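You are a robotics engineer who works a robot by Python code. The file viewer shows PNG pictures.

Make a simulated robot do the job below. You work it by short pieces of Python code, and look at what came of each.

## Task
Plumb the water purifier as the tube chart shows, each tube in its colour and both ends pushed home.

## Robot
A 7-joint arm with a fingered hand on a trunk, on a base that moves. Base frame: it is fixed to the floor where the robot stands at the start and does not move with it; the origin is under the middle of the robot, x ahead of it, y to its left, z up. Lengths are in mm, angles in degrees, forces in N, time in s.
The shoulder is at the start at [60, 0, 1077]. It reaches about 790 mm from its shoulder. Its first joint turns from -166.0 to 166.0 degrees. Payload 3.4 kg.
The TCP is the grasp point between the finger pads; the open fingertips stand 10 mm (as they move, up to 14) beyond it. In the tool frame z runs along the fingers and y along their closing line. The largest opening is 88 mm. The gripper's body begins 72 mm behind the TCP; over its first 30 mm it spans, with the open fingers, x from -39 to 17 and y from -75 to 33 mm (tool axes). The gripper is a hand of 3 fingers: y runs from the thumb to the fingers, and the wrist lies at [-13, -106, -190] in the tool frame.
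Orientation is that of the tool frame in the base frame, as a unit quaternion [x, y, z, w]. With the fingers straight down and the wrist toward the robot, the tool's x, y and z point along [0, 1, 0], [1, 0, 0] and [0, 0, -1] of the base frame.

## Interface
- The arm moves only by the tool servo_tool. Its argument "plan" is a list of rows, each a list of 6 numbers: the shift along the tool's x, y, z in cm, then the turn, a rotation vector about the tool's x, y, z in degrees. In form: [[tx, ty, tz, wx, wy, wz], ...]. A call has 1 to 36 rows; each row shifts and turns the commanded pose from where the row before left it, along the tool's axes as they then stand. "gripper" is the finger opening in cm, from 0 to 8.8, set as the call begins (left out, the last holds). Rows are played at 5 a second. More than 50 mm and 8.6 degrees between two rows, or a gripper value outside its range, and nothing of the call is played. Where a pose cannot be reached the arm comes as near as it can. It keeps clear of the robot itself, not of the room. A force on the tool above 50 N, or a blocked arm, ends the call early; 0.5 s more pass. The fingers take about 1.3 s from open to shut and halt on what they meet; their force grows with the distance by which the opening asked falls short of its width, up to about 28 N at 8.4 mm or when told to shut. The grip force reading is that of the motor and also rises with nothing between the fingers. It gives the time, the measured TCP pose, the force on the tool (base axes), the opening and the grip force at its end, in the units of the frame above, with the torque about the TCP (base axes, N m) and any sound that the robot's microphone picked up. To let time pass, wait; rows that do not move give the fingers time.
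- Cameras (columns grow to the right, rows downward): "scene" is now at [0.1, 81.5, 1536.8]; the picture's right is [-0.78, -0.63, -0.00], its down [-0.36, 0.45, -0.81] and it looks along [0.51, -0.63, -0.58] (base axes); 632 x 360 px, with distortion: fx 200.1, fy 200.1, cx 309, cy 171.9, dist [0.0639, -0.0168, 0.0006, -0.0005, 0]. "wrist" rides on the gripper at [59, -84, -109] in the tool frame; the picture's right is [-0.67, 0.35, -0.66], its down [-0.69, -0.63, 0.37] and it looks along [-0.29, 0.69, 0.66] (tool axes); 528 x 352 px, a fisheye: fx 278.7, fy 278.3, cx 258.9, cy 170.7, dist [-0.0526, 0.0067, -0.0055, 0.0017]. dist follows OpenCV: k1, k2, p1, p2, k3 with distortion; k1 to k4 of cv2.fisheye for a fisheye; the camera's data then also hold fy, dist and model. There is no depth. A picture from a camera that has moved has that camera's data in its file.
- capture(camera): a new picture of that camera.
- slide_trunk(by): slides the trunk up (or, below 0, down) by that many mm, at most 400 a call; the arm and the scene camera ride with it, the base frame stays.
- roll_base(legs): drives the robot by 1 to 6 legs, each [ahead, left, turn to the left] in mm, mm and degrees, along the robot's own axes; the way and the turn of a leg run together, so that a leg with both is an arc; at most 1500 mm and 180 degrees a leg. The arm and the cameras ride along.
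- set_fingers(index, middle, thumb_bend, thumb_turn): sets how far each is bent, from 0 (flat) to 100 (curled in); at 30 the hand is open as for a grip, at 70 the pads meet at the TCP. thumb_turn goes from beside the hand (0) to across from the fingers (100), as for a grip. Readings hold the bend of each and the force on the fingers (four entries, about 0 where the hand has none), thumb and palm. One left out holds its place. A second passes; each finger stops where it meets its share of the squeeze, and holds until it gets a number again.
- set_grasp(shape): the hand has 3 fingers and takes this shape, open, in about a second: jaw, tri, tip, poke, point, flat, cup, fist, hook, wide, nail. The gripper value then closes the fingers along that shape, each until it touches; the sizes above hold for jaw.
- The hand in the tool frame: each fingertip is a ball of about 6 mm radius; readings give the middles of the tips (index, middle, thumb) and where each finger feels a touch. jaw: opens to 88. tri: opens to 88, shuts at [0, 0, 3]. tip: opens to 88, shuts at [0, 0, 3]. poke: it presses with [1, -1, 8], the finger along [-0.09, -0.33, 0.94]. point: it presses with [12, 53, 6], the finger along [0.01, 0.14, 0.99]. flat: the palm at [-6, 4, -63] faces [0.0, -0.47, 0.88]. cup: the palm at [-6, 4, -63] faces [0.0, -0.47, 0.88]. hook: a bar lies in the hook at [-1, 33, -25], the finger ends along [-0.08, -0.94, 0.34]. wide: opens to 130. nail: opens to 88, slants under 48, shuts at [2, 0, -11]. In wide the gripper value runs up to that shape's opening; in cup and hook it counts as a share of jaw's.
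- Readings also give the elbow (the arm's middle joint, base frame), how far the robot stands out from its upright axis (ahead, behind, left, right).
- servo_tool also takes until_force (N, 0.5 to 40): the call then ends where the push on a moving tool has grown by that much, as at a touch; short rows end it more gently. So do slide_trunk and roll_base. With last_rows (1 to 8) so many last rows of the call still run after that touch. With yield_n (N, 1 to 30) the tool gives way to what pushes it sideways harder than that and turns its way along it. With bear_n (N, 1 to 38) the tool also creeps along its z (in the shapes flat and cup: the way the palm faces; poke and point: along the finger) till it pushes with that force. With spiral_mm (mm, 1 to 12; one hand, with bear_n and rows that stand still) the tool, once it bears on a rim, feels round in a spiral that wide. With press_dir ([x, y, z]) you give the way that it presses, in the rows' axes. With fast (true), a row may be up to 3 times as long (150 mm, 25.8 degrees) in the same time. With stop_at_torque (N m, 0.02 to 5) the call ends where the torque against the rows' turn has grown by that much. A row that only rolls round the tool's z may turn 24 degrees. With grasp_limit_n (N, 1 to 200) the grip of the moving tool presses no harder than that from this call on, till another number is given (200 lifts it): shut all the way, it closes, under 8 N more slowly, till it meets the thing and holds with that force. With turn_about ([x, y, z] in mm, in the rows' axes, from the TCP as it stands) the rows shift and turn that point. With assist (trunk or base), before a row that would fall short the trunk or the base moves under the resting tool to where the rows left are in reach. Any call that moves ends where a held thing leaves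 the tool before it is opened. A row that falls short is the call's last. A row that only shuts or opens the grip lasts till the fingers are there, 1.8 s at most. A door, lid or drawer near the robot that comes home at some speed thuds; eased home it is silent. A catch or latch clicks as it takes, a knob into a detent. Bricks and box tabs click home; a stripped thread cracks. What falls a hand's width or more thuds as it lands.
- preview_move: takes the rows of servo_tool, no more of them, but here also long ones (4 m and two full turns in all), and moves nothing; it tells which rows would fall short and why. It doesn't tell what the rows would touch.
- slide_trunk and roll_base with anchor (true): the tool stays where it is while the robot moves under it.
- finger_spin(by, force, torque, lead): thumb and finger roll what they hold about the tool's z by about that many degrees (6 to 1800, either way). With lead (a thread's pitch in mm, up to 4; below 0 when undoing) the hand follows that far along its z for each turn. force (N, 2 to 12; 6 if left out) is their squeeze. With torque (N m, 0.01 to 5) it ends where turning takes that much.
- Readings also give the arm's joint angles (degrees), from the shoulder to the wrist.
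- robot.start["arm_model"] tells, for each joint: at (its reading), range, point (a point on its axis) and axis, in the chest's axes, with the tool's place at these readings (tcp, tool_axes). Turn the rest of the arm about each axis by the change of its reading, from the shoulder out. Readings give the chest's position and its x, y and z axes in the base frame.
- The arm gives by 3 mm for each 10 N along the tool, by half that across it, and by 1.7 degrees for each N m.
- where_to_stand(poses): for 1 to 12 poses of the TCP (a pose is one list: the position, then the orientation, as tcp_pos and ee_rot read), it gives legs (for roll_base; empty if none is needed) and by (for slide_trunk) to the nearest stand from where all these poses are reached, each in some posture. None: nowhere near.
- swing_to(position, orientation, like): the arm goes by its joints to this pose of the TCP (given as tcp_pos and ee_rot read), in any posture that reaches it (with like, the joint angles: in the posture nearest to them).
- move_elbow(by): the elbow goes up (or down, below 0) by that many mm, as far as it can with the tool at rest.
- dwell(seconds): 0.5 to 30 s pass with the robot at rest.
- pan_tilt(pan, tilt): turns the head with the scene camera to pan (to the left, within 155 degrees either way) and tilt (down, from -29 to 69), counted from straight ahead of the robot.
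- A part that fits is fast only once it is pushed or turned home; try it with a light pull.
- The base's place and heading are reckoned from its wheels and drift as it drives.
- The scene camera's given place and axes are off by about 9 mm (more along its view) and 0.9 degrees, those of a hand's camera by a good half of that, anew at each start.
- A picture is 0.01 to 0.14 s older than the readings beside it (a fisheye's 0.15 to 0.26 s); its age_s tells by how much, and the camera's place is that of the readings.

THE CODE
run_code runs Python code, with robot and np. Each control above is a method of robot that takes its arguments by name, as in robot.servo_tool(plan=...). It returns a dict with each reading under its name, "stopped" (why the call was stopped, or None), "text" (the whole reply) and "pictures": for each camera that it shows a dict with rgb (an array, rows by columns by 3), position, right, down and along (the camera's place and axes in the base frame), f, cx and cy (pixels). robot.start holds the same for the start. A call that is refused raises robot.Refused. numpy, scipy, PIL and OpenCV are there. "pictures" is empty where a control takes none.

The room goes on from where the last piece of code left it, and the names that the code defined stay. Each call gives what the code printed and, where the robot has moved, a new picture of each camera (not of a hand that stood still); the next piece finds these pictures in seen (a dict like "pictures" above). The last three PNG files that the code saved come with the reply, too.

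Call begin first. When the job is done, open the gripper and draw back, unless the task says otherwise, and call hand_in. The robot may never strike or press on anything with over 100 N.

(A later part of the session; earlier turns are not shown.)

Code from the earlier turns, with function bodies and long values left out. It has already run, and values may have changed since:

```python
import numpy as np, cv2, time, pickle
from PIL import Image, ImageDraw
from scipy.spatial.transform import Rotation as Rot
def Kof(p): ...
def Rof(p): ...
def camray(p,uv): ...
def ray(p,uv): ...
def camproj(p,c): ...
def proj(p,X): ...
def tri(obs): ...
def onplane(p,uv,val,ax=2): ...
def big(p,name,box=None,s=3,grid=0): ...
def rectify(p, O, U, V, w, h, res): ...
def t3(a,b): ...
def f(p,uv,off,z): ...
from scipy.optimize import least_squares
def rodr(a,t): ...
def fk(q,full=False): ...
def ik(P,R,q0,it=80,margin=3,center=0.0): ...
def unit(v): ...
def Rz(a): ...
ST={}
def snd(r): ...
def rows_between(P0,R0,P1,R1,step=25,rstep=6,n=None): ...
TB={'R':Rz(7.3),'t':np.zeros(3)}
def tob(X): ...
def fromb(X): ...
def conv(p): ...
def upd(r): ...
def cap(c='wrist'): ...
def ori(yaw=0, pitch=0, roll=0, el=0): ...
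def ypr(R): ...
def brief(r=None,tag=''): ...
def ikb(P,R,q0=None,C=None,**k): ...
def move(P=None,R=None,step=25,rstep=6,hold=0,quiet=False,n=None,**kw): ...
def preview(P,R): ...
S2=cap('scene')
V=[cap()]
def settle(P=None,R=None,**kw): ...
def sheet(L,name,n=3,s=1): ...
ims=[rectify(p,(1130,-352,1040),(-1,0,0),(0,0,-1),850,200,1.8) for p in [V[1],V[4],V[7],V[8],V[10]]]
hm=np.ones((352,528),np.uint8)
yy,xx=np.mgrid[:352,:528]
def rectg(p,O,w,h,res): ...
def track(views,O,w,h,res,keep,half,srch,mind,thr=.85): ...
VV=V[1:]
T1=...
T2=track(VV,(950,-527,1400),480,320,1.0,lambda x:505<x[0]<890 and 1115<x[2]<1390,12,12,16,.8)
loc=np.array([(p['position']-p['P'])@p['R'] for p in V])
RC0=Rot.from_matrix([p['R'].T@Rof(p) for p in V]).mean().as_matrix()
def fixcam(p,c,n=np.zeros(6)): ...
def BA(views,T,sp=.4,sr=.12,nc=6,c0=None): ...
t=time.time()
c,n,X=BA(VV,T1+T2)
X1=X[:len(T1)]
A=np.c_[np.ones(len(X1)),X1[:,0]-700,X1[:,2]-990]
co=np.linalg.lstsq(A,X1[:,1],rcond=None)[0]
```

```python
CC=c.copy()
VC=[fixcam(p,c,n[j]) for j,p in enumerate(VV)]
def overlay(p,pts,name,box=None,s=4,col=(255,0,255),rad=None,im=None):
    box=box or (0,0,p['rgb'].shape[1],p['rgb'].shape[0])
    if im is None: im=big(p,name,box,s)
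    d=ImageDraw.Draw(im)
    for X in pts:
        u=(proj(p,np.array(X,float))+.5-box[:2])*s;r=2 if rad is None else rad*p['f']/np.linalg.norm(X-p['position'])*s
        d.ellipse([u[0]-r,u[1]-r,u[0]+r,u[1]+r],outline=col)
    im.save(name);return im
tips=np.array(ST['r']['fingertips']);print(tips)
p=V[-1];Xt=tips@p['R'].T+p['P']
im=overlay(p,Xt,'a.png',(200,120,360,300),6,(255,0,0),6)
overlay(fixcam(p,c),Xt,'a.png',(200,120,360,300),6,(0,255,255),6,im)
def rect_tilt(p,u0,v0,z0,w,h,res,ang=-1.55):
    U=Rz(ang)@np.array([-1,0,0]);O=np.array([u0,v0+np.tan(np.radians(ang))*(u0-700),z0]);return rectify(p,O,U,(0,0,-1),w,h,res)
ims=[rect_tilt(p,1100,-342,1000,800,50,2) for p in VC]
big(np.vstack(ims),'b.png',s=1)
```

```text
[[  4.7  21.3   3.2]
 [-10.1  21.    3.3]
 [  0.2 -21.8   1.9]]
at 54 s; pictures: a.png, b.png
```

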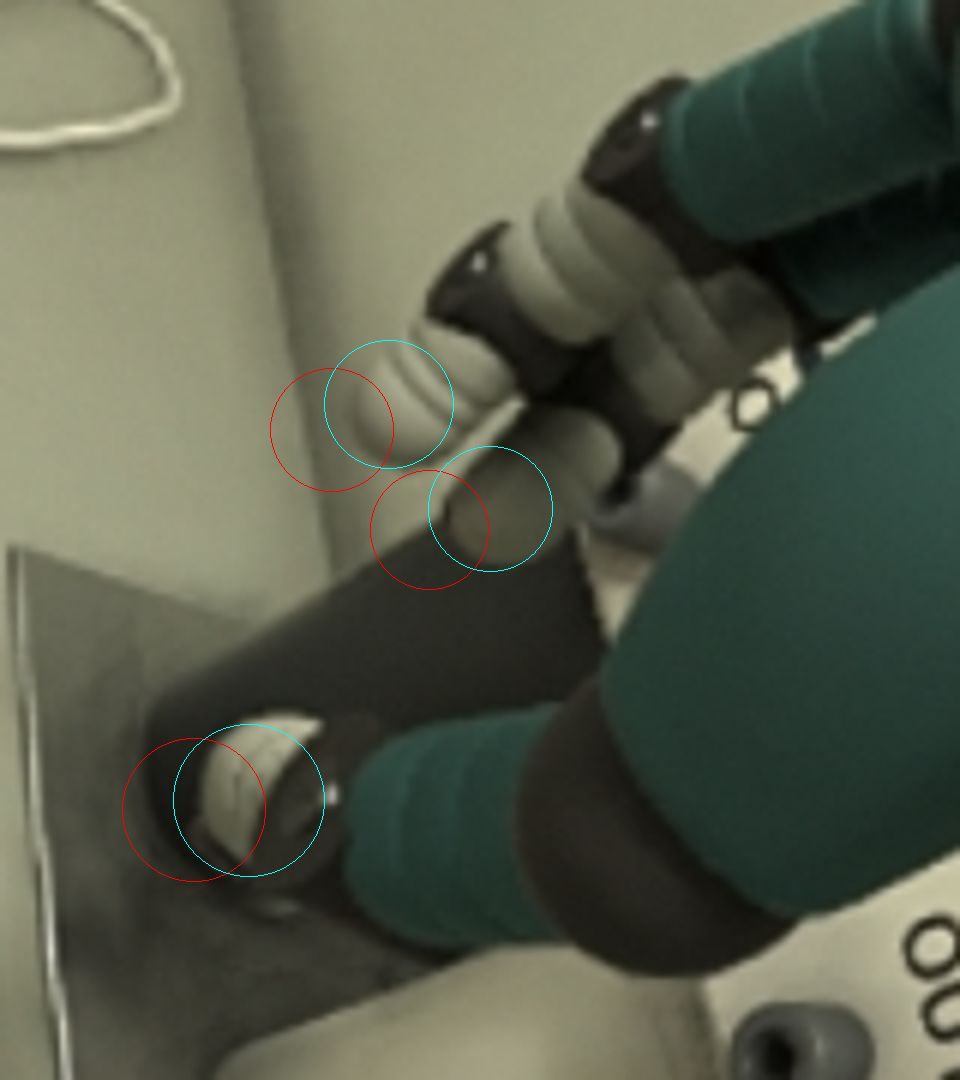

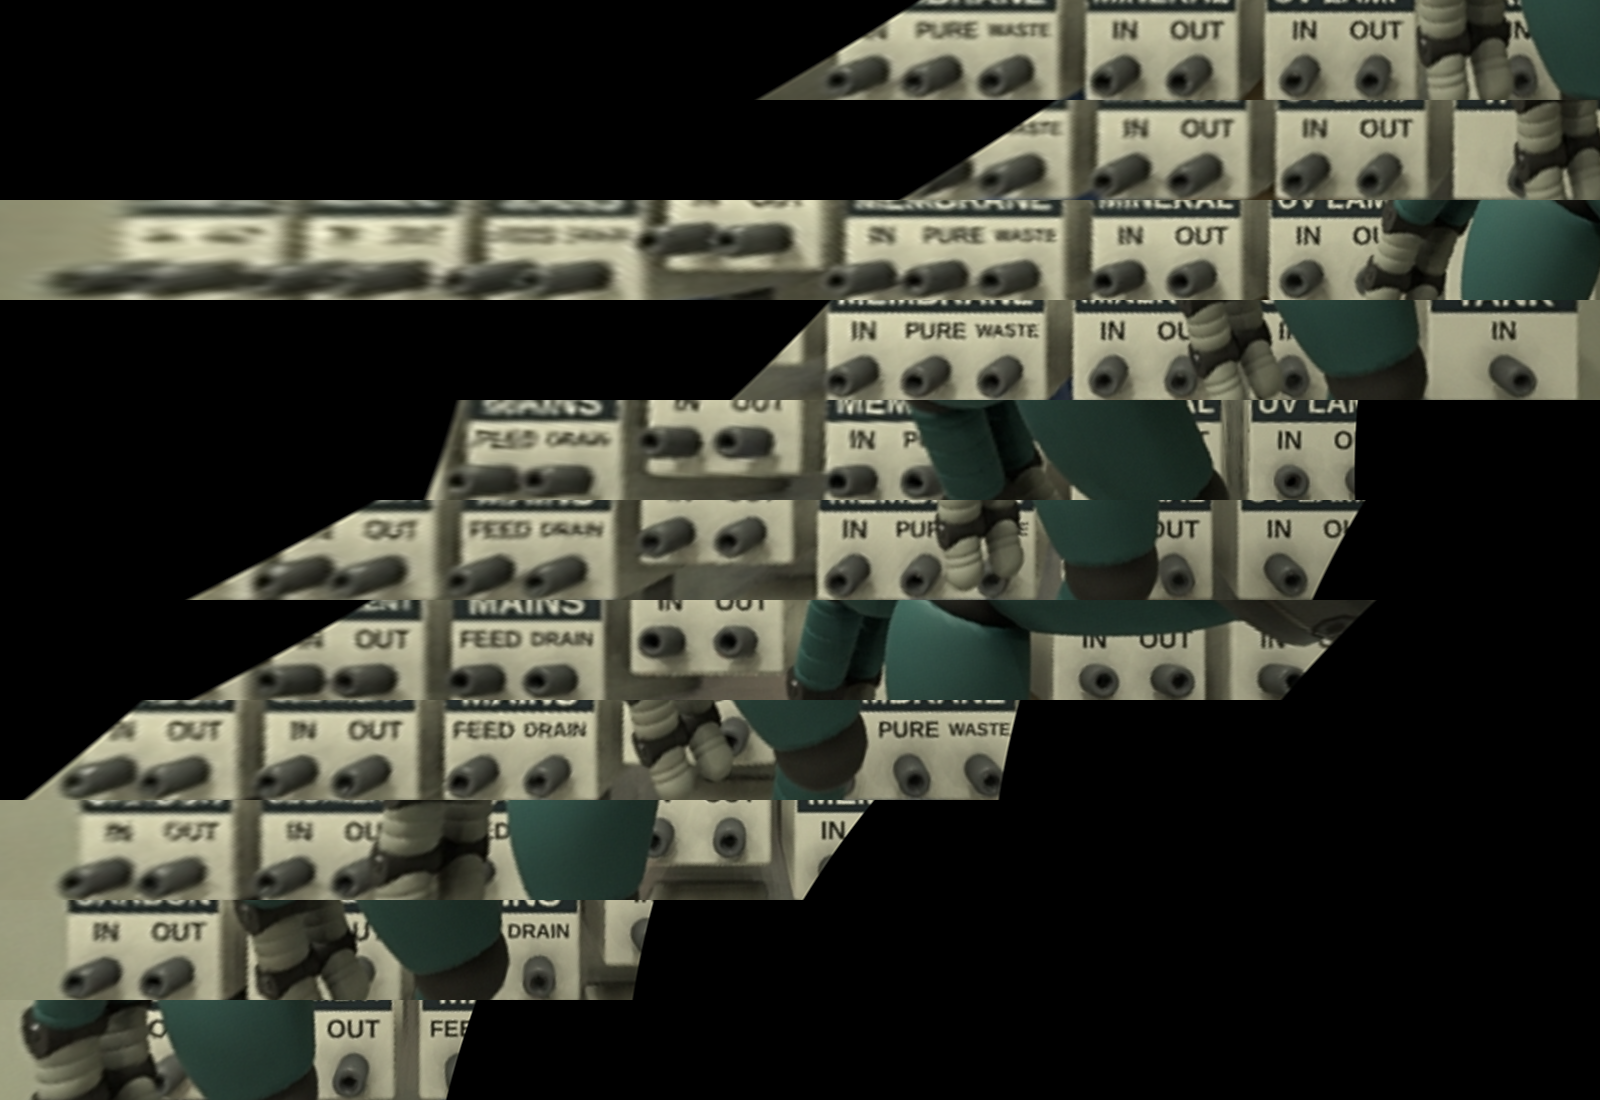

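```python
names=['CARB_IN','CARB_OUT','SED_IN','SED_OUT','FEED','DRAIN','LIM_IN','LIM_OUT','MEM_IN','PURE','WASTE','MIN_IN','MIN_OUT','UV_IN','UV_OUT','TANK','PUMP_IN','PUMP_OUT']
us=[1062,1024,966,927,870,831,774,735,679,641,603,548,510,453,416,339,774,735]
zs=[960]*6+[980]*2+[960]*8+[861]*2
PORT={k:np.array([u,-342+np.tan(np.radians(-1.55))*(u-700),z]) for k,u,z in zip(names,us,zs)}
def find_hole(p,X,mask=None,W=9,res=4,lim=5,cosmin=.55):
    d=p['position']-X
    if abs(d[1])/np.linalg.norm(d)<cosmin or np.linalg.norm(d)>480:return None
    O=X+[W,0,W];g=rectify(p,O,(-1,0,0),(0,0,-1),2*W,2*W,res).astype(float).mean(2)
    q=dict(p);q['rgb']=(hm if mask is None else mask)*255;m=rectify(q,O,(-1,0,0),(0,0,-1),2*W,2*W,res)>250
    yy,xx=np.mgrid[:g.shape[0],:g.shape[1]];rr=np.hypot(xx-W*res,yy-W*res)/res
    if not m[rr<6].all():return None
    gb=cv2.GaussianBlur(g,(0,0),1.5*res);gb[rr>lim]=1e3;b,a=np.unravel_index(gb.argmin(),gb.shape)
    for i in range(4):
        r2=np.hypot(xx-a,yy-b)/res;ring=np.median(g[(r2>4.5)&(r2<6.5)]);lo=np.percentile(g[r2<3],10)
        w=np.clip((ring*.75+lo*.25)-g,0,(ring-lo)*.5)*(r2<5)
        if w.sum()<=0:return None
        a=(w*xx).sum()/w.sum();b=(w*yy).sum()/w.sum()
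    if ring-lo<15:return None
    Xh=O+np.array([-a/res,0,-b/res]);return proj(p,Xh),Xh,g
T3=[];pat=[]
for k in names:
    obs=[]
    for j,p in enumerate(VC):
        h=find_hole(p,PORT[k])
        if h is not None: obs.append((j,h[0]));pat.append(h[2])
    print(k,len(obs),[ (onplane(VC[j],u,PORT[k][1],1)-PORT[k])[[0,2]].round(1).tolist() for j,u in obs])
    if len(obs)>=2:T3.append((PORT[k],obs))
c,n,X=BA(VV,T3+T1+T2)
for (x,o),y in zip(T3,X):print(x,y)
sheet([np.dstack([np.clip(g*2,0,255).astype(np.uint8)]*3) for g in pat],'a.png',n=14,s=1.5)
```

```text
CARB_IN 2 [[2.0, -0.9], [1.0, -0.8]]
CARB_OUT 3 [[0.9, -0.9], [1.2, -1.5], [-0.2, -0.7]]
SED_IN 3 [[0.7, -0.0], [0.8, -0.8], [1.1, -0.5]]
SED_OUT 3 [[1.1, -0.4], [1.0, -0.8], [-0.8, -1.0]]
FEED 3 [[1.6, -0.4], [0.5, -0.1], [0.4, -0.9]]
DRAIN 5 [[2.0, 0.1], [2.0, -0.6], [1.1, -0.2], [0.9, -0.6], [-0.0, -0.9]]
LIM_IN 3 [[1.3, -0.2], [1.1, -0.6], [0.6, -0.2]]
LIM_OUT 4 [[2.0, -0.3], [1.6, -0.4], [1.3, -0.4], [1.0, -0.5]]
MEM_IN 5 [[2.7, -0.0], [3.1, -0.2], [2.5, -0.2], [2.7, -0.5], [2.5, -0.6]]
PURE 5 [[2.5, -0.3], [2.6, -0.1], [2.4, -0.5], [2.4, -0.5], [1.9, -0.2]]
WASTE 4 [[2.2, -0.4], [2.1, -0.1], [2.2, -0.1], [2.0, -0.5]]
MIN_IN 5 [[1.2, -0.7], [0.9, -0.5], [0.7, -0.4], [0.9, -0.2], [0.6, -0.2]]
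MIN_OUT 5 [[1.2, -0.6], [0.7, -0.3], [0.7, -0.5], [1.0, 0.0], [0.6, -0.2]]
UV_IN 5 [[0.9, -0.5], [0.5, -0.3], [0.5, -0.3], [1.2, -0.4], [1.2, -0.0]]
UV_OUT 2 [[-0.4, -0.3], [-0.3, -0.4]]
TANK 1 [[0.7, -0.0]]
PUMP_IN 6 [[2.4, -1.8], [2.0, -1.5], [2.4, -1.9], [1.3, -1.9], [1.2, -1.6], [0.8, -1.9]]
PUMP_OUT 5 [[2.8, -1.4], [2.7, -1.6], [2.6, -1.5], [2.0, -1.8], [1.5, -1.3]]
cost 42.85373775712548 n 443 med 0.0282418042771135 c [-3.84  4.85  5.93  0.5  -0.8   0.25] sd [0.88 0.73 1.28 0.1  0.13 0.08]
[1062.  -351.8  960. ] [1059.61 -348.27  960.26]
[1024.   -350.77  960.  ] [1020.4  -346.73  960.29]
[ 966.  -349.2  960. ] [ 964.37 -346.38  960.11]
[ 927.   -348.14  960.  ] [ 924.84 -344.54  960.09]
[ 870.  -346.6  960. ] [ 867.82 -342.93  960.2 ]
[ 831.   -345.54  960.  ] [ 829.99 -342.17  960.09]
[ 774. -344.  980.] [ 773.01 -341.01  979.84]
[ 735.   -342.95  980.  ] [ 735.18 -340.44  979.69]
[ 679.   -341.43  960.  ] [ 680.44 -339.22  959.74]
[ 641.  -340.4  960. ] [ 642.34 -338.13  959.8 ]
[ 603.   -339.38  960.  ] [ 604.05 -337.07  959.85]
[ 548.   -337.89  960.  ] [ 548.25 -335.95  959.64]
[ 510.   -336.86  960.  ] [ 510.34 -335.09  959.64]
[ 453.   -335.32  960.  ] [ 453.5  -334.03  959.48]
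[ 416.   -334.32  960.  ] [ 415.18 -332.2   959.79]
[ 774. -344.  861.] [ 773.91 -341.24  860.24]
[ 735.   -342.95  861.  ] [ 735.82 -340.36  860.26]
at 54 s; pictures: a.png
```

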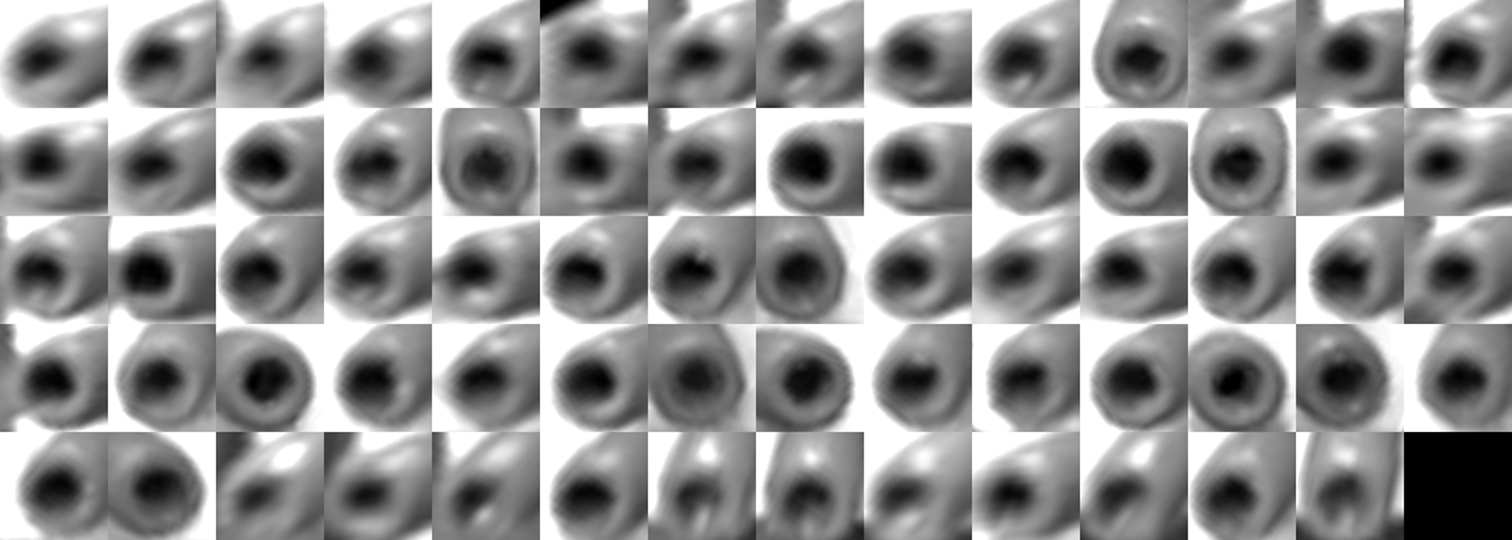

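```python
CC=c.copy();VC=[fixcam(p,c,n[j]) for j,p in enumerate(VV)]
H=X[:len(T3)];co=np.polyfit(H[:,0]-700,H[:,1],1);ang=np.degrees(np.arctan(co[0]));print(ang,co)
def reframe(dR,dt):
    TB['R']=dR@TB['R'];TB['t']=dR@TB['t']+dt;upd({k:v for k,v in ST['r'].items() if k!='pictures'})
def tview(p,dR,dt):
    p=dict(p)
    for k in('position','P'):p[k]=dR@p[k]+dt
    for k in('right','down','along','R'):p[k]=dR@p[k]
    return p
dR=Rz(-ang);dt=np.array([700,-340,0])-dR@np.array([700,co[1],0])
reframe(dR,dt);VC=[tview(p,dR,dt) for p in VC];V0=tview(fixcam(V[0],CC),dR,dt)
H2=H@dR.T+dt;print(H2)
T1w=X[len(T3):len(T3)+len(T1)]@dR.T+dt;print('face',np.median(T1w[:,1]))
print('tank',onplane(VC[3],find_hole(VC[3],np.array([339,-340,960.]))[0],-340,1))
def wcap():
    p=cap('wrist');q=fixcam(p,CC);ST['w']=q;return q
def top(p,u1,v0,w,h,res,z=808): return rectify(p,(u1,v0,z),(-1,0,0),(0,1,0),w,h,res)
def topshow(p,name,u1=1150,v0=-380,w=880,h=440,res=2,z=808,g=50):
    im=Image.fromarray(top(p,u1,v0,w,h,res,z));d=ImageDraw.Draw(im,'RGBA')
    for u in range(int(np.ceil((u1-w)/g))*g,int(u1)+1,g):
        x=(u1-u)*res;d.line([(x,0),(x,h*res)],fill=(255,255,0,60));d.text((x+2,2),str(u),fill=(255,255,0))
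    for v in range(int(np.ceil(v0/g))*g,int(v0+h)+1,g):
        y=(v-v0)*res;d.line([(0,y),(w*res,y)],fill=(255,255,0,60));d.text((2,y+2),str(v),fill=(255,255,0))
    im.save(name);return im
topshow(V0,'a.png',900,-380,620,440,2.5);topshow(VC[9],'b.png',1400,-480,600,500,2.5)
brief();print(ST['C'],ST['CR'])
```

```text
-1.357438349199968 [  -0.02 -339.45]
[[1059.71 -340.3   960.26]
 [1020.49 -339.69  960.29]
 [ 964.46 -340.66  960.11]
 [ 924.9  -339.77  960.09]
 [ 867.85 -339.51  960.2 ]
 [ 830.02 -339.64  960.09]
 [ 773.02 -339.83  979.84]
 [ 735.2  -340.16  979.69]
 [ 680.44 -340.24  959.74]
 [ 642.33 -340.05  959.8 ]
 [ 604.02 -339.9   959.85]
 [ 548.21 -340.09  959.64]
 [ 510.29 -340.13  959.64]
 [ 453.44 -340.43  959.48]
 [ 415.09 -339.5   959.79]
 [ 773.93 -340.04  860.24]
 [ 735.84 -340.07  860.26]]
face -355.800849686032
tank [ 338.99 -340.    959.7 ]
 t 54.3 P [ 956.6 -235.9  989.3] ypr [-28.4   0.1 -15.1] F [ 0.   0.  -0.5] w 31.0 ff 0.1 q [-163, -44, -125, 92, -2, 17, -44] Cz 1077  
[ 634.29  291.55 1077.4 ] [[ 0.02  1.    0.  ]
 [-1.    0.02  0.  ]
 [ 0.   -0.    1.  ]]
at 54 s; pictures: a.png, b.png
```

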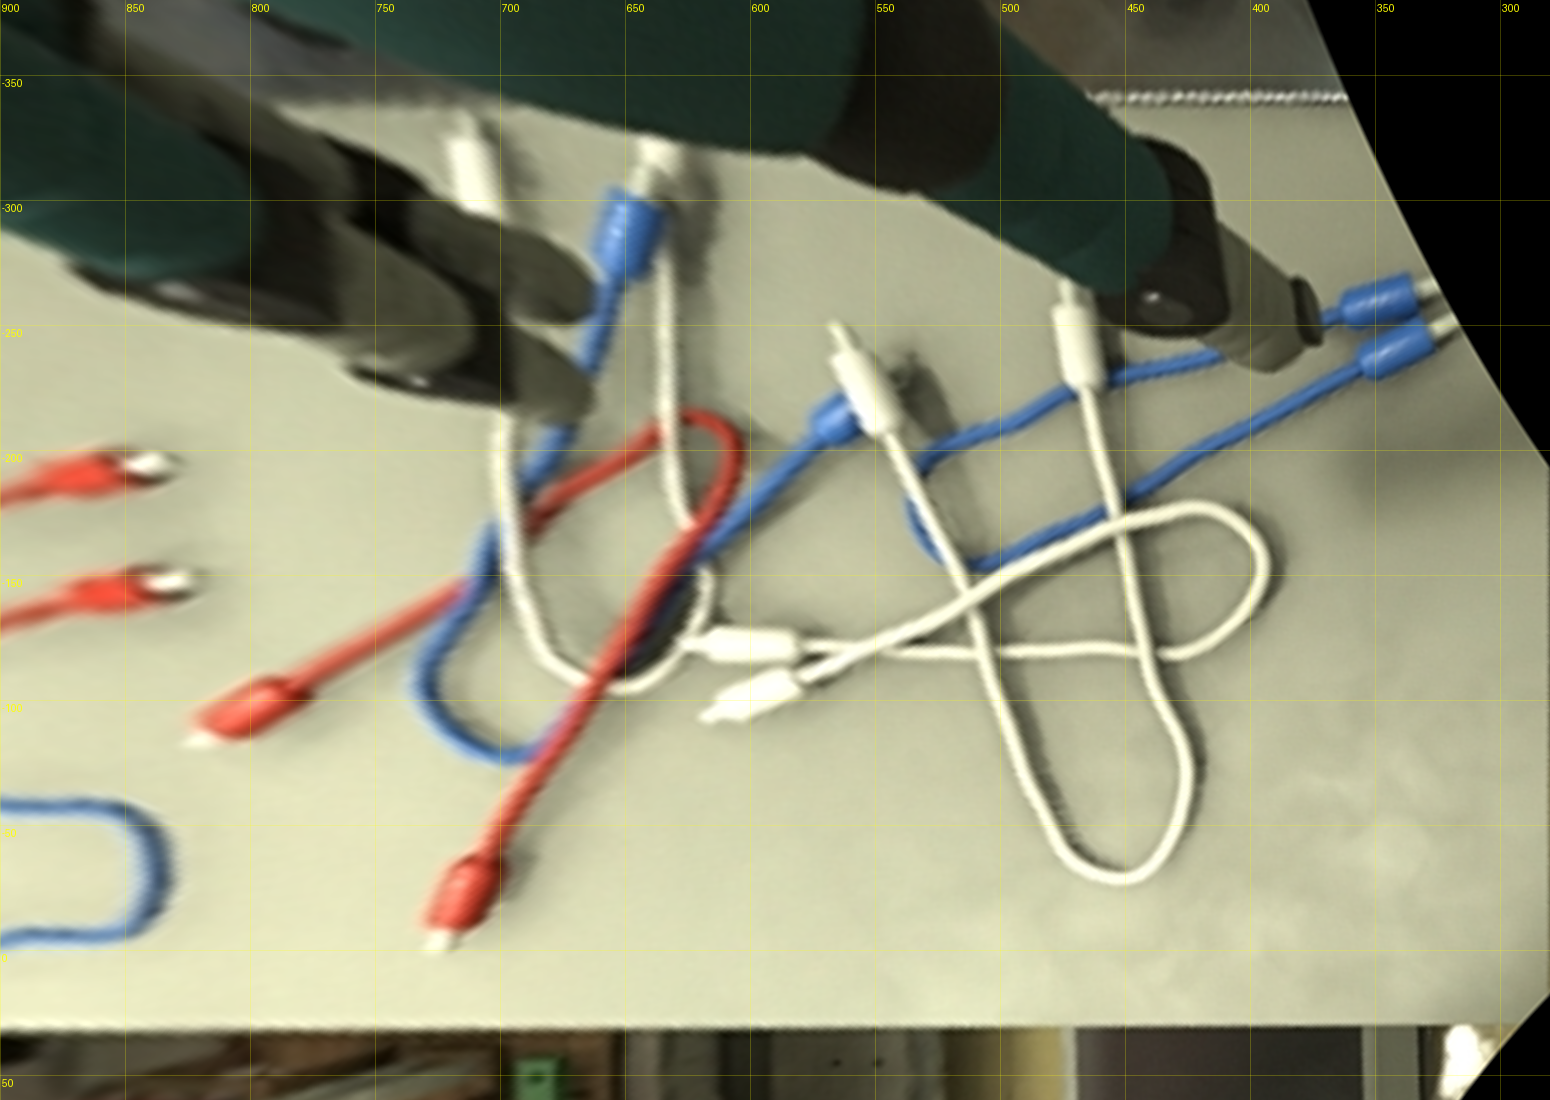

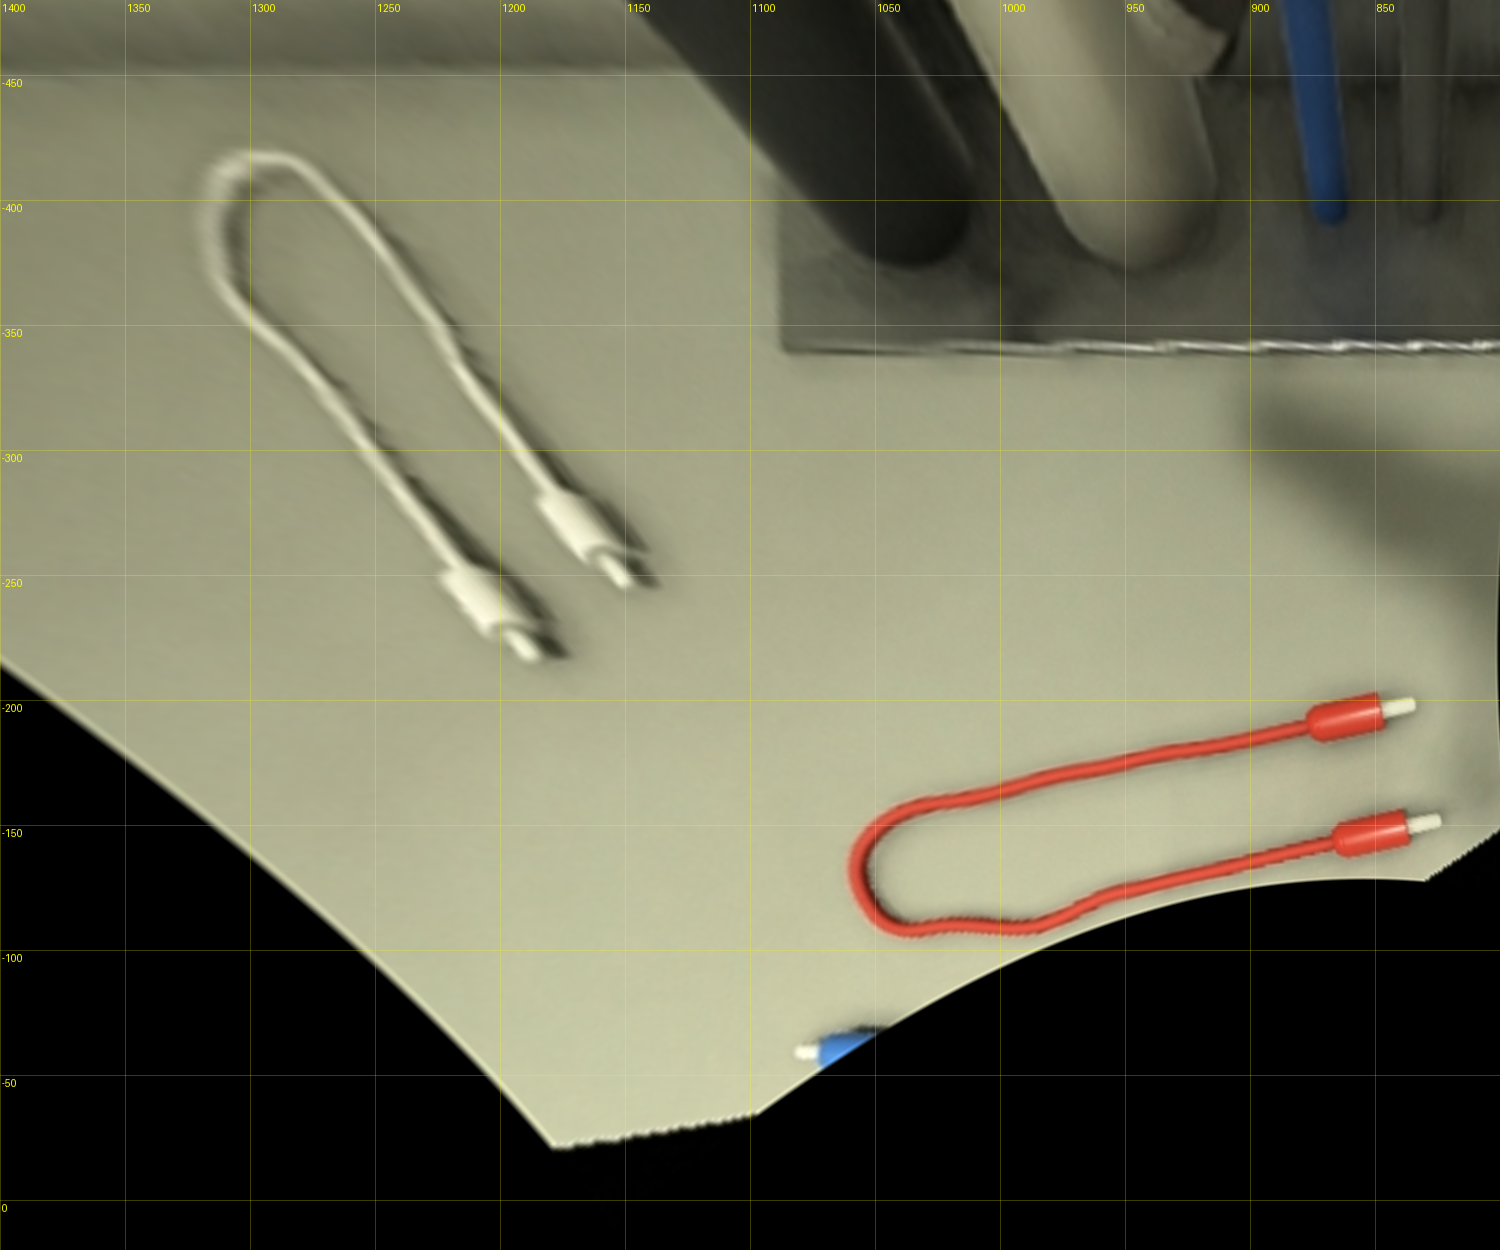

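```python
PU=[1059.3,1021.2,963.6,925.4,868.0,830.0,773.3,735.4,680.3,642.3,604.2,548.2,510.2,453.3,415.2,339.0,773.5,735.5]
PORT={k:np.array([u,-340,z],float) for k,u,z in zip(names,PU,[960]*6+[980]*2+[960]*8+[860]*2)}
px=[(361,368),(417,369),(497,369),(553,370),(634,370),(688,371),(772,352),(828,353),(905,375),(960,376),(1015,376),(1097,377),(1153,378),(1239,380),(1296,381),(1412,382),(766,474),(818,474)]
X3=[PORT[k] for k in names]
for a,b in [((678,676),(834,-199)),((690,737),(824,-152)),((690,830),(826,-83)),((850,976),(726,0)),((177,648),(1186,-217)),((243,612),(1149,-246)),((260,867),(1082,-59)),((1012,826),(620,-93))]:
    px.append(a);X3.append(np.array([*b,808.]))
px=np.array(px)/6-.5+[190,100];X3=np.array(X3)
S2b=tview(S2,dR,dt)
s=least_squares(lambda c:np.r_[(proj(fixcam(S2b,c),X3)-px).ravel()/.4,c/[8,8,12,1,1,1]],np.zeros(6));CS=s.x;print(CS,s.fun.round(1))
def scap():
    p=cap('scene');q=fixcam(p,CS);ST['s']=q;return q
S2c=fixcam(S2b,CS)
for uv in [(470,279),(256,275),(66,273),(243,358),(424,182)]: print(uv,onplane(S2c,uv,800))
print('red tip tri',tri([(VC[9],proj(VC[9],np.array([834,-199,808.]))),(VC[7],(18,163))]))
ims=[top(p,920,-230,120,110,3) for p in [VC[5],VC[6],VC[7],VC[8],VC[9]]];sheet(ims,'b.png',n=5)
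topshow(S2c,'a.png',1400,-460,1150,560,1.4)
```

```text
[-11.13  11.51  -4.73   0.05   0.57   0.27] [-2.3  0.6 -2.4  0.5 -0.8  1.  -1.1  0.9 -0.2  1.3  0.2  1.2 -0.2  0.5 -0.3  0.3  0.2  0.7  0.4  0.6  0.7  0.8  0.9  0.8  1.   0.7  0.6  0.2  0.8  0.1  0.9
  0.2 -0.2  0.1 -0.7  0.3  0.4 -1.7  0.5 -2.  -2.3  0.1  1.7 -2.   0.1 -1.   0.2  0.1  0.5 -1.1  0.5 -1.8 -1.4  1.4 -0.4  0.1  0.6  0.3]
(470, 279) [285.01  36.73 800.  ]
(256, 275) [978.52  43.18 800.  ]
(66, 273) [1587.4   34.3  800. ]
(243, 358) [969.76 236.72 800.  ]
(424, 182) [ 262.65 -384.3   800.  ]
red tip tri (array([ 826.14, -172.97,  817.46]), [23.8, 20.5])
at 54 s; pictures: b.png, a.png
```

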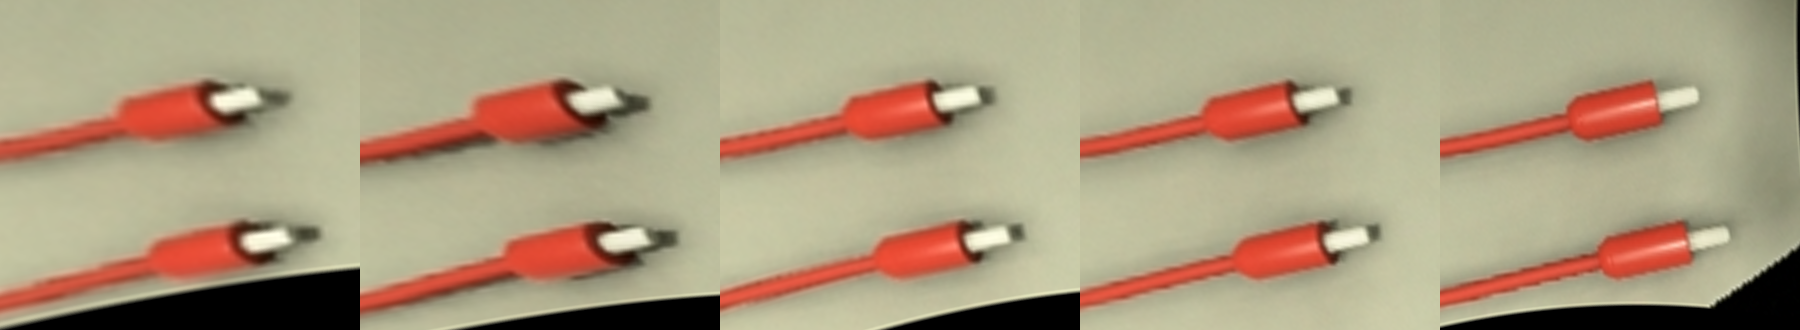

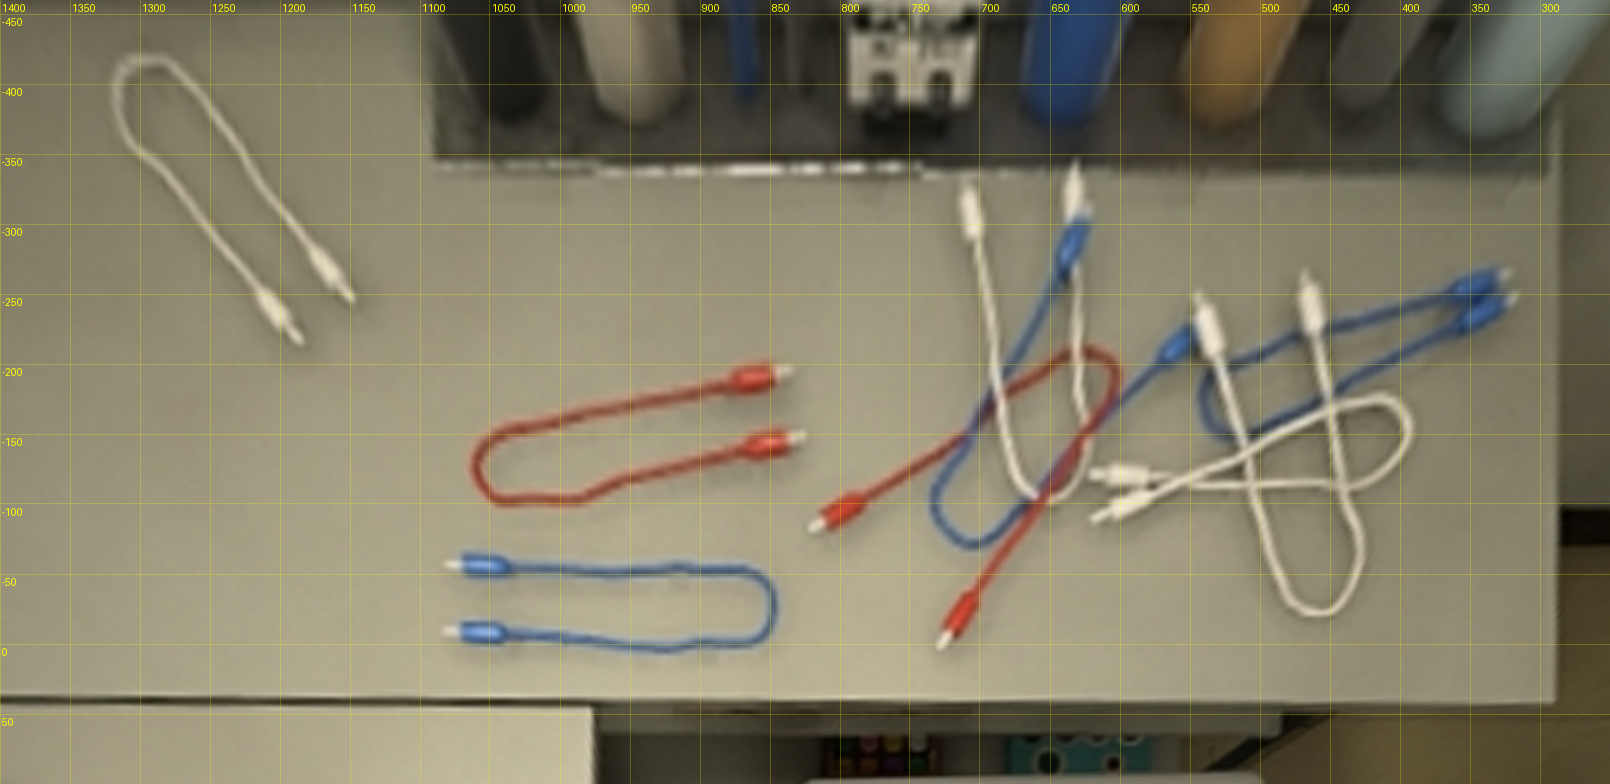

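```python
XA=X@dR.T+dt
REF=[]
for (x,o),y in zip(T1+T2,XA[len(T3):]):
    if len(o)<2: continue
    face=x[2]<1100
    pl=-356 if face else np.median(XA[len(T3)+len(T1):,1])
    j=o[0][0];y=onplane(VC[j],o[0][1],pl,1);res=1.5 if face else 1.0;hw=12/res
    t=cv2.cvtColor(rectify(VC[j],y+[hw,0,hw],(-1,0,0),(0,0,-1),25.01/res,25.01/res,res),cv2.COLOR_RGB2GRAY)
    REF.append((y,t,res))
print(len(REF),np.median(XA[len(T3)+len(T1):,1]),np.std(XA[len(T3)+len(T1):,1]))
def matchref(p,srch=8,thr=.8):
    out=[];q=dict(p);q['rgb']=hm*255
    for y,t,res in REF:
        d=p['position']-y
        if abs(d[1])/np.linalg.norm(d)<.45:continue
        u=proj(p,y)
        if not(8<u[0]<520 and 8<u[1]<344) or not hm[int(u[1]),int(u[0])]:continue
        s=int(srch*res);hw=(12+s)/res;n=(25+2*s+.01)/res
        g=cv2.cvtColor(rectify(p,y+[hw,0,hw],(-1,0,0),(0,0,-1),n,n,res),cv2.COLOR_RGB2GRAY)
        M=cv2.matchTemplate(g,t,cv2.TM_CCOEFF_NORMED);_,mx,_,(px,py)=cv2.minMaxLoc(M)
        if mx<thr or px in(0,2*s) or py in(0,2*s):continue
        dx=.5*(M[py,px-1]-M[py,px+1])/(M[py,px-1]-2*mx+M[py,px+1]);dy=.5*(M[py-1,px]-M[py+1,px])/(M[py-1,px]-2*mx+M[py+1,px])
        out.append((y,proj(p,y+np.array([-(px+dx-s)/res,0,-(py+dy-s)/res]))))
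    return out
def locate(views,srch=8,apply=False,prior=(10,10,1,1)):
    def T(z):
        R=Rz(z[3]);C=np.array([ST['C'][0],ST['C'][1],0]);return R,C-R@C+z[:3]
    z=np.zeros(4)
    for it in range(2):
        M=[matchref(tview(p,*T(z)),srch if it==0 else 4) for p in views]
        def res(w):
            r=[]
            for k,(p,m) in enumerate(zip(views,M)):
                if m:r.append((proj(fixcam(tview(p,*T(w[:4])),np.zeros(6),w[4+6*k:10+6*k]),np.array([a for a,b in m]))-np.array([b for a,b in m])).ravel()/.3)
            r=np.concatenate(r);r=np.sign(r)*np.sqrt(2*np.log1p(r*r/2))
            return np.r_[r,w[:4]/prior,w[4:]/np.tile([.5]*3+[.1]*3,len(views))]
        if sum(len(m) for m in M)<4: print('too few');return None
        s=least_squares(res,np.r_[z,np.zeros(6*len(views))]);z=s.x[:4]
    sd=np.sqrt(np.diag(np.linalg.inv(s.jac.T@s.jac)))[:4]
    R,t=T(z);P=views[0]['P']
    print('locate',[len(m) for m in M],'z',z,'sd',sd,'at tcp',R@P+t-P,'med',np.median(abs(s.fun)).round(2))
    if apply: reframe(R,t)
    return R,t
settle((760,-220,1000),ori(-50,0,-20));a=wcap();locate([a])
r=upd(robot.roll_base(legs=[[28,108,0]]));brief();print(ST['C'],r['robot x, y, heading'])
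a=wcap();settle((760,-220,1000),ori(-50,0,-20));b=wcap();locate([a,b],14)
```

```text
118 -470.59935976304246 24.444984423608954
 t 57.5 P [ 759.7 -219.  1000.7] ypr [-49.9  -0.1 -20.1] F [0.6 0.9 0.5] w 31.0 ff 0.1 q [-111, -38, -100, 122, 1, 4, -47] Cz 1077  
locate [64] z [-0.08  0.26 -0.96  0.03] sd [1.19 0.59 0.48 0.12] at tcp [ 0.18  0.33 -0.96] med 0.12
 t 59.0 P [ 869.8 -245.  1001.1] ypr [-49.9  -0.1 -20.1] F [ 1.3  0.2 -0.3] w 31.0 ff 0.0 q [-111, -38, -100, 122, 1, 4, -47] Cz 1077  
[ 741.67  265.92 1077.3 ] [785.1, 166.4, -97.1]
 t 61.7 P [ 758.8 -222.1  999.4] ypr [-50.3   0.4 -19.9] F [-0.7  0.1 -0.1] w 31.0 ff 0.1 q [-88, -49, -92, 124, -6, 16, -56] Cz 1077  
locate [34, 63] z [-1.69 -0.17  0.52  0.01] sd [0.93 0.39 0.37 0.09] at tcp [-1.63 -0.16  0.52] med 0.17
at 62 s; pictures: scene, wrist
```

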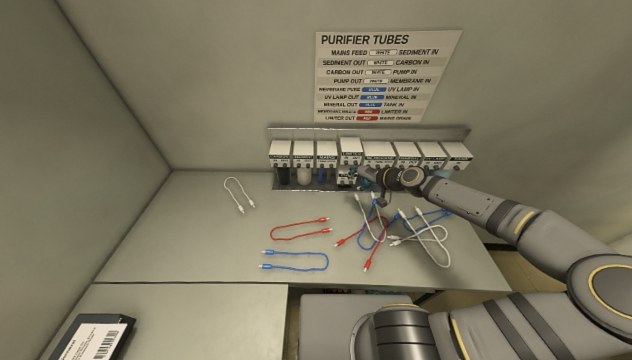

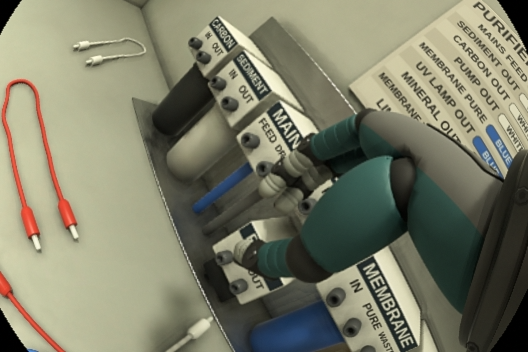

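```python
VN=[tview(p,dR,dt) for p in VV]
T1=track(VC,(1130,-356,1050),850,210,1.5,lambda x:(983<x[2]<1010 and not 700<x[0]<800) or (710<x[0]<785 and (1003<x[2]<1030 or 885<x[2]<912)),12,5,12,.88)
T2=track(VC,(950,-466,1400),480,320,1.0,lambda x:480<x[0]<890 and 1105<x[2]<1390,12,8,14,.85)
print(len(T1),len(T2),sum(len(o) for x,o in T2))
T3=[]
for k in names:
    obs=[(j,h[0]) for j,p in enumerate(VC) if (h:=find_hole(p,PORT[k])) is not None]
    if len(obs)>=2:T3.append((PORT[k],obs))
c,n,X=BA(VN,T3+T1+T2)
print(X[:len(T3)]-np.array([x for x,o in T3]));print(np.median(X[len(T3):len(T3)+len(T1),1]),np.std(X[len(T3):len(T3)+len(T1),1]),np.median(X[-len(T2):,1]),np.std(X[-len(T2):,1]))
```

```text
120 94 249
cost 30.90428270611872 n 712 med 0.019087110818603637 c [-3.72  4.5   5.7   0.49 -0.82  0.25] sd [0.79 0.66 1.21 0.09 0.12 0.08]
[[-0.47  0.56  0.46]
 [ 0.89 -0.25  0.43]
 [-0.38  0.58  0.39]
 [ 0.03  0.77  0.48]
 [ 0.22  0.59  0.35]
 [-0.1   0.41  0.11]
 [-0.02  0.08 -0.05]
 [ 0.43 -0.2  -0.1 ]
 [ 0.18  0.25  0.06]
 [-0.01  0.36  0.11]
 [ 0.24  0.11 -0.13]
 [ 0.29  0.12 -0.17]
 [ 0.27 -0.1  -0.21]
 [ 0.06  0.77  0.07]
 [ 0.64  0.15  0.43]
 [ 0.49  0.22  0.52]]
-355.61738297930754 0.5685052711456349 -470.9602468195586 0.35998039484146244
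at 62 s; pictures: none, as the robot has not moved
```

```python
CC=c.copy();VC=[fixcam(p,c,n[j]) for j,p in enumerate(VN)]
REF=[]
for (x,o),y in zip(T1+T2,X[len(T3):]):
    face=x[2]<1100;pl=-355.6 if face else -471
    j=o[0][0];y=onplane(VC[j],o[0][1],pl,1);res=1.5 if face else 1.0;hw=12/res
    REF.append((y,cv2.cvtColor(rectify(VC[j],y+[hw,0,hw],(-1,0,0),(0,0,-1),25.01/res,25.01/res,res),cv2.COLOR_RGB2GRAY),res))
for k in PORT: PORT[k]=PORT[k]+[0.1,0.3,0.1]
b=wcap();locate([a,b],8,apply=True)
def chk(P,R,q0=None,C=None,tag=''):
    q,e=ikb(P,R,q0,C,it=150,center=.15);_,_,pts,_=fk(q,True);C=ST['C'] if C is None else np.array(C)
    W=pts@ST['CR'].T+C
    print(tag,'q',q.round().astype(int),'e %.1f'%e,'elbow',W[3].round(),'wrist',W[5].round(),'ext %.0f'%np.linalg.norm(W[5]-W[1]));return q
for a_ in [(40,25),(40,35),(40,45),(-140,-25),(-140,-35),(-140,-45)]:
    chk((1171,-270,812),ori(*a_),tag=str(a_))
for k in ['CARB_IN','SED_IN','FEED','PUMP_IN','MEM_IN','MIN_IN']:
    chk(PORT[k]+[0,15,0],ori(0,18),tag=k)
```

```text
locate [44, 95] z [-1.37  0.1   0.66 -0.01] sd [0.78 0.38 0.36 0.08] at tcp [-1.44  0.08  0.66] med 0.14
(40, 25) q [-161  -81 -112   87  -36   23 -103] e 103.8 elbow [ 694.  -52. 1106.] wrist [ 946. -201.  997.] ext 462
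(40, 35) q [-161  -81 -114   89  -30   18 -114] e 90.4 elbow [ 693.  -52. 1105.] wrist [ 944. -195.  987.] ext 458
(40, 45) q [-161  -81 -116   90  -15   12 -135] e 80.2 elbow [ 693.  -52. 1104.] wrist [ 942. -188.  974.] ext 453
(-140, -25) q [-161  -81 -109  107   42  -60  -18] e 153.8 elbow [ 694.  -52. 1108.] wrist [983. -98. 997.] ext 396
(-140, -35) q [-161  -81 -107  102   51  -56  -27] e 145.1 elbow [ 695.  -52. 1109.] wrist [ 984. -125. 1015.] ext 414
(-140, -45) q [-161  -81 -114  109   26  -57   -1] e 140.0 elbow [ 693.  -52. 1105.] wrist [972. -89. 969.] ext 389
CARB_IN q [-161  -81  -91   72  -71   48  -45] e 23.0 elbow [ 697.  -51. 1118.] wrist [ 931. -256. 1135.] ext 502
SED_IN q [-153  -68 -105   73  -43   47  -62] e 0.0 elbow [ 668.  -31. 1166.] wrist [ 858. -278. 1145.] ext 501
FEED q [-139  -67 -104   78  -36   50  -74] e 0.0 elbow [ 614.   -4. 1173.] wrist [ 762. -278. 1145.] ext 488
PUMP_IN q [-131  -77 -111   77  -35   48  -91] e 0.0 elbow [ 573.    9. 1125.] wrist [ 668. -278. 1045.] ext 490
MEM_IN q [-124  -71 -104   67  -30   67  -97] e 0.0 elbow [ 558.   34. 1156.] wrist [ 575. -278. 1144.] ext 515
MIN_IN q [-133  -81  -99   26  -38   92 -114] e 0.0 elbow [ 580.    1. 1114.] wrist [ 442. -278. 1145.] ext 572
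at 62 s; pictures: none, as the robot has not moved
```

```python
def flipq(q): q=np.array(q,float);return np.r_[q[0]+180,-q[1],q[2]+180,q[3:]]
def fkb(q):
    p,R,pts,_=fk(q,True);return ST['CR']@p+ST['C'],ST['CR']@R,pts@ST['CR'].T+ST['C']
qa=np.array([-95,-18,-92,112,0,45,-56.]);P,R,W=fkb(qa);print(P,ypr(R),W)
for s_ in np.linspace(0,1,7):
    q=qa+(flipq(qa)-qa)*s_;p_,_,W=fkb(q);print(q.round(),p_.round(),W[3].round(),W[5].round())
qn=flipq(ST['q'])
for a_ in [(40,25),(40,35),(40,45),(-140,-25),(-140,-35),(-140,-45)]:
    chk((1171,-270,812),ori(*a_),qn,tag=str(a_))
for k in ['CARB_IN','SED_IN','FEED','PUMP_IN','MEM_IN','MIN_IN']:
    chk(PORT[k]+[0,15,0],ori(0,18),qn,tag=k)
```

```text
[ 766.23 -187.93 1036.93] [-36.24   7.38   9.44] [[ 741.39  205.2   924.78]
 [ 741.45  205.07 1078.28]
 [ 717.46  202.35 1152.55]
 [ 664.19  161.71 1325.55]
 [ 674.28   57.34 1319.06]
 [ 714.07 -135.09 1241.57]
 [ 736.05 -160.07 1180.01]]
[-95. -18. -92. 112.   0.  45. -56.] [ 766. -188. 1037.] [ 664.  162. 1326.] [ 714. -135. 1242.]
[-65. -12. -62. 112.   0.  45. -56.] [ 757. -191. 1081.] [ 694.  193. 1336.] [ 731. -113. 1283.]
[-35.  -6. -32. 112.   0.  45. -56.] [ 756. -191. 1079.] [ 728.  193. 1340.] [ 756. -113. 1283.]
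[ -5.   0.  -2. 112.   0.  45. -56.] [ 755. -189. 1045.] [ 744.  171. 1339.] [ 768. -129. 1254.]
[ 25.   6.  28. 112.   0.  45. -56.] [ 757. -184. 1008.] [ 733.  146. 1334.] [ 761. -144. 1222.]
[ 55.  12.  58. 112.   0.  45. -56.] [ 764. -182.  999.] [ 701.  139. 1329.] [ 741. -148. 1213.]
[ 85.  18.  88. 112.   0.  45. -56.] [ 766. -188. 1037.] [ 664.  162. 1326.] [ 714. -135. 1242.]
(40, 25) q [ -19   94   66   22  -26   59 -114] e 8.8 elbow [ 861.  -26. 1046.] wrist [1040. -277.  989.] ext 574
(40, 35) q [  -9   91   65   42  -23   43 -120] e 0.0 elbow [ 818.  -45. 1058.] wrist [1027. -263.  975.] ext 557
(40, 45) q [   1   95   72   57  -32   31 -124] e 0.0 elbow [ 778.  -53. 1046.] wrist [1009. -242.  955.] ext 536
(-140, -25) q [-41  91  48  26  83 -73 -45] e 0.0 elbow [ 937.   32. 1052.] wrist [1193. -132.  979.] ext 572
(-140, -35) q [-35  83  42  48  76 -68 -23] e 0.0 elbow [ 914.    7. 1085.] wrist [1175. -111.  960.] ext 549
(-140, -45) q [-32  81  41  58  65 -67  -5] e 0.0 elbow [ 904.   -1. 1092.] wrist [1160.  -92.  937.] ext 532
CARB_IN q [  2  60  51  59 -19  43 -67] e 0.0 elbow [ 765.  -33. 1188.] wrist [ 954. -278. 1145.] ext 532
SED_IN q [ 21  57  58  73 -19  42 -75] e 0.0 elbow [ 691.  -20. 1203.] wrist [ 858. -278. 1145.] ext 501
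FEED q [ 37  58  64  78 -19  46 -83] e 0.0 elbow [ 634.    1. 1203.] wrist [ 762. -278. 1145.] ext 488
PUMP_IN q [ 46  71  61  77 -23  45 -97] e 0.0 elbow [ 585.    6. 1146.] wrist [ 668. -278. 1045.] ext 490
MEM_IN q [  54   64   65   67  -17   64 -103] e 0.0 elbow [ 571.   32. 1179.] wrist [ 575. -278. 1144.] ext 515
MIN_IN q [  45   76   59   26  -16   90 -118] e 0.0 elbow [ 585.   -1. 1125.] wrist [ 442. -278. 1144.] ext 572
at 62 s; pictures: none, as the robot has not moved
```

```python
def swing(P,R,like=None):
    kw={} if like is None else {'like':[float(x) for x in like]}
    r=upd(robot.swing_to(position=[float(x) for x in fromb(P)],orientation=[float(x) for x in Rot.from_matrix(TB['R'].T@R).as_quat()],**kw));brief(r,'swing');return r
settle((766,-180,1090),ori(-36,7,9))
swing(ST['P'],ST['R'],flipq(ST['q']))
```

```text
t 63.7 P [ 766.2 -179.7 1090.8] ypr [-35.6   7.    8.9] F [-0.4 -0.7 -0.3] w 31.0 ff 0.0 q [-86, -24, -78, 106, -8, 55, -48] Cz 1078  
swing t 68.7 P [ 766.1 -179.  1091.3] ypr [-35.3   6.9   8.9] F [-0.1  0.4  0.2] w 31.0 ff 0.0 q [93, 25, 102, 106, -9, 55, -47] Cz 1078
at 69 s; pictures: scene, wrist
```

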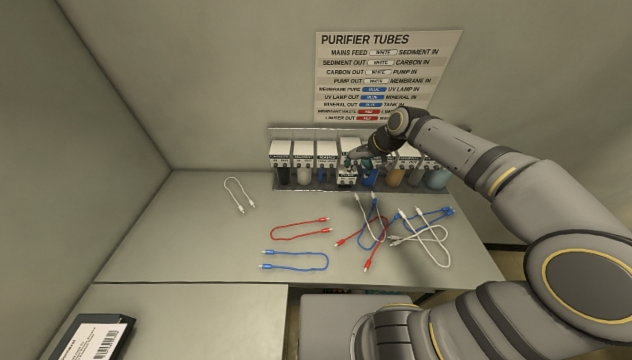

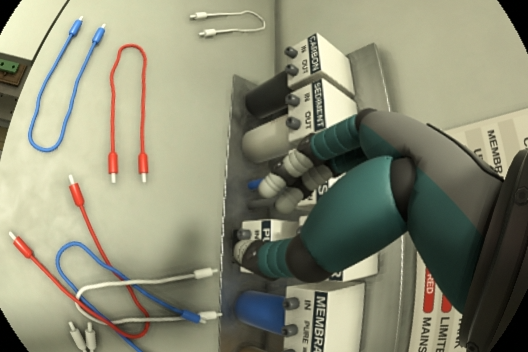

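```python
move((950,-150,1000),ori(-80,0));move((1100,-200,930),ori(-130,-20))
a=wcap()
settle((1150,-245,875),ori(-140,-28),gripper=3.6);b=wcap()
big(b,'a.png',s=3)
sheet([top(p,1260,-330,150,150,5) for p in (a,b)],'b.png',n=2)
```

```text
err 2.1 0.6 t 70.9 P [ 949.5 -151.9  999.3] ypr [-80.4   0.3   0.1] F [ 0.2 -0.3  0.1] w 31.0 ff 0.1 q [111, 0, 144, 124, -36, 26, 54] Cz 1078  
err 1.1 0.3 t 73.2 P [1100.9 -199.6  929.5] ypr [-130.1  -20.3   -0.1] F [ 0.8 -1.4  0.2] w 31.0 ff 0.2 q [93, -50, 129, 88, -3, 39, 105] Cz 1077  
 t 75.7 P [1151.3 -246.   874.3] ypr [-139.8  -28.     0.2] F [0.3 0.1 0. ] w 35.8 ff 0.2 q [102, -72, 129, 63, 4, 46, 120] Cz 1077
at 76 s; pictures: scene, wrist, a.png, b.png
```

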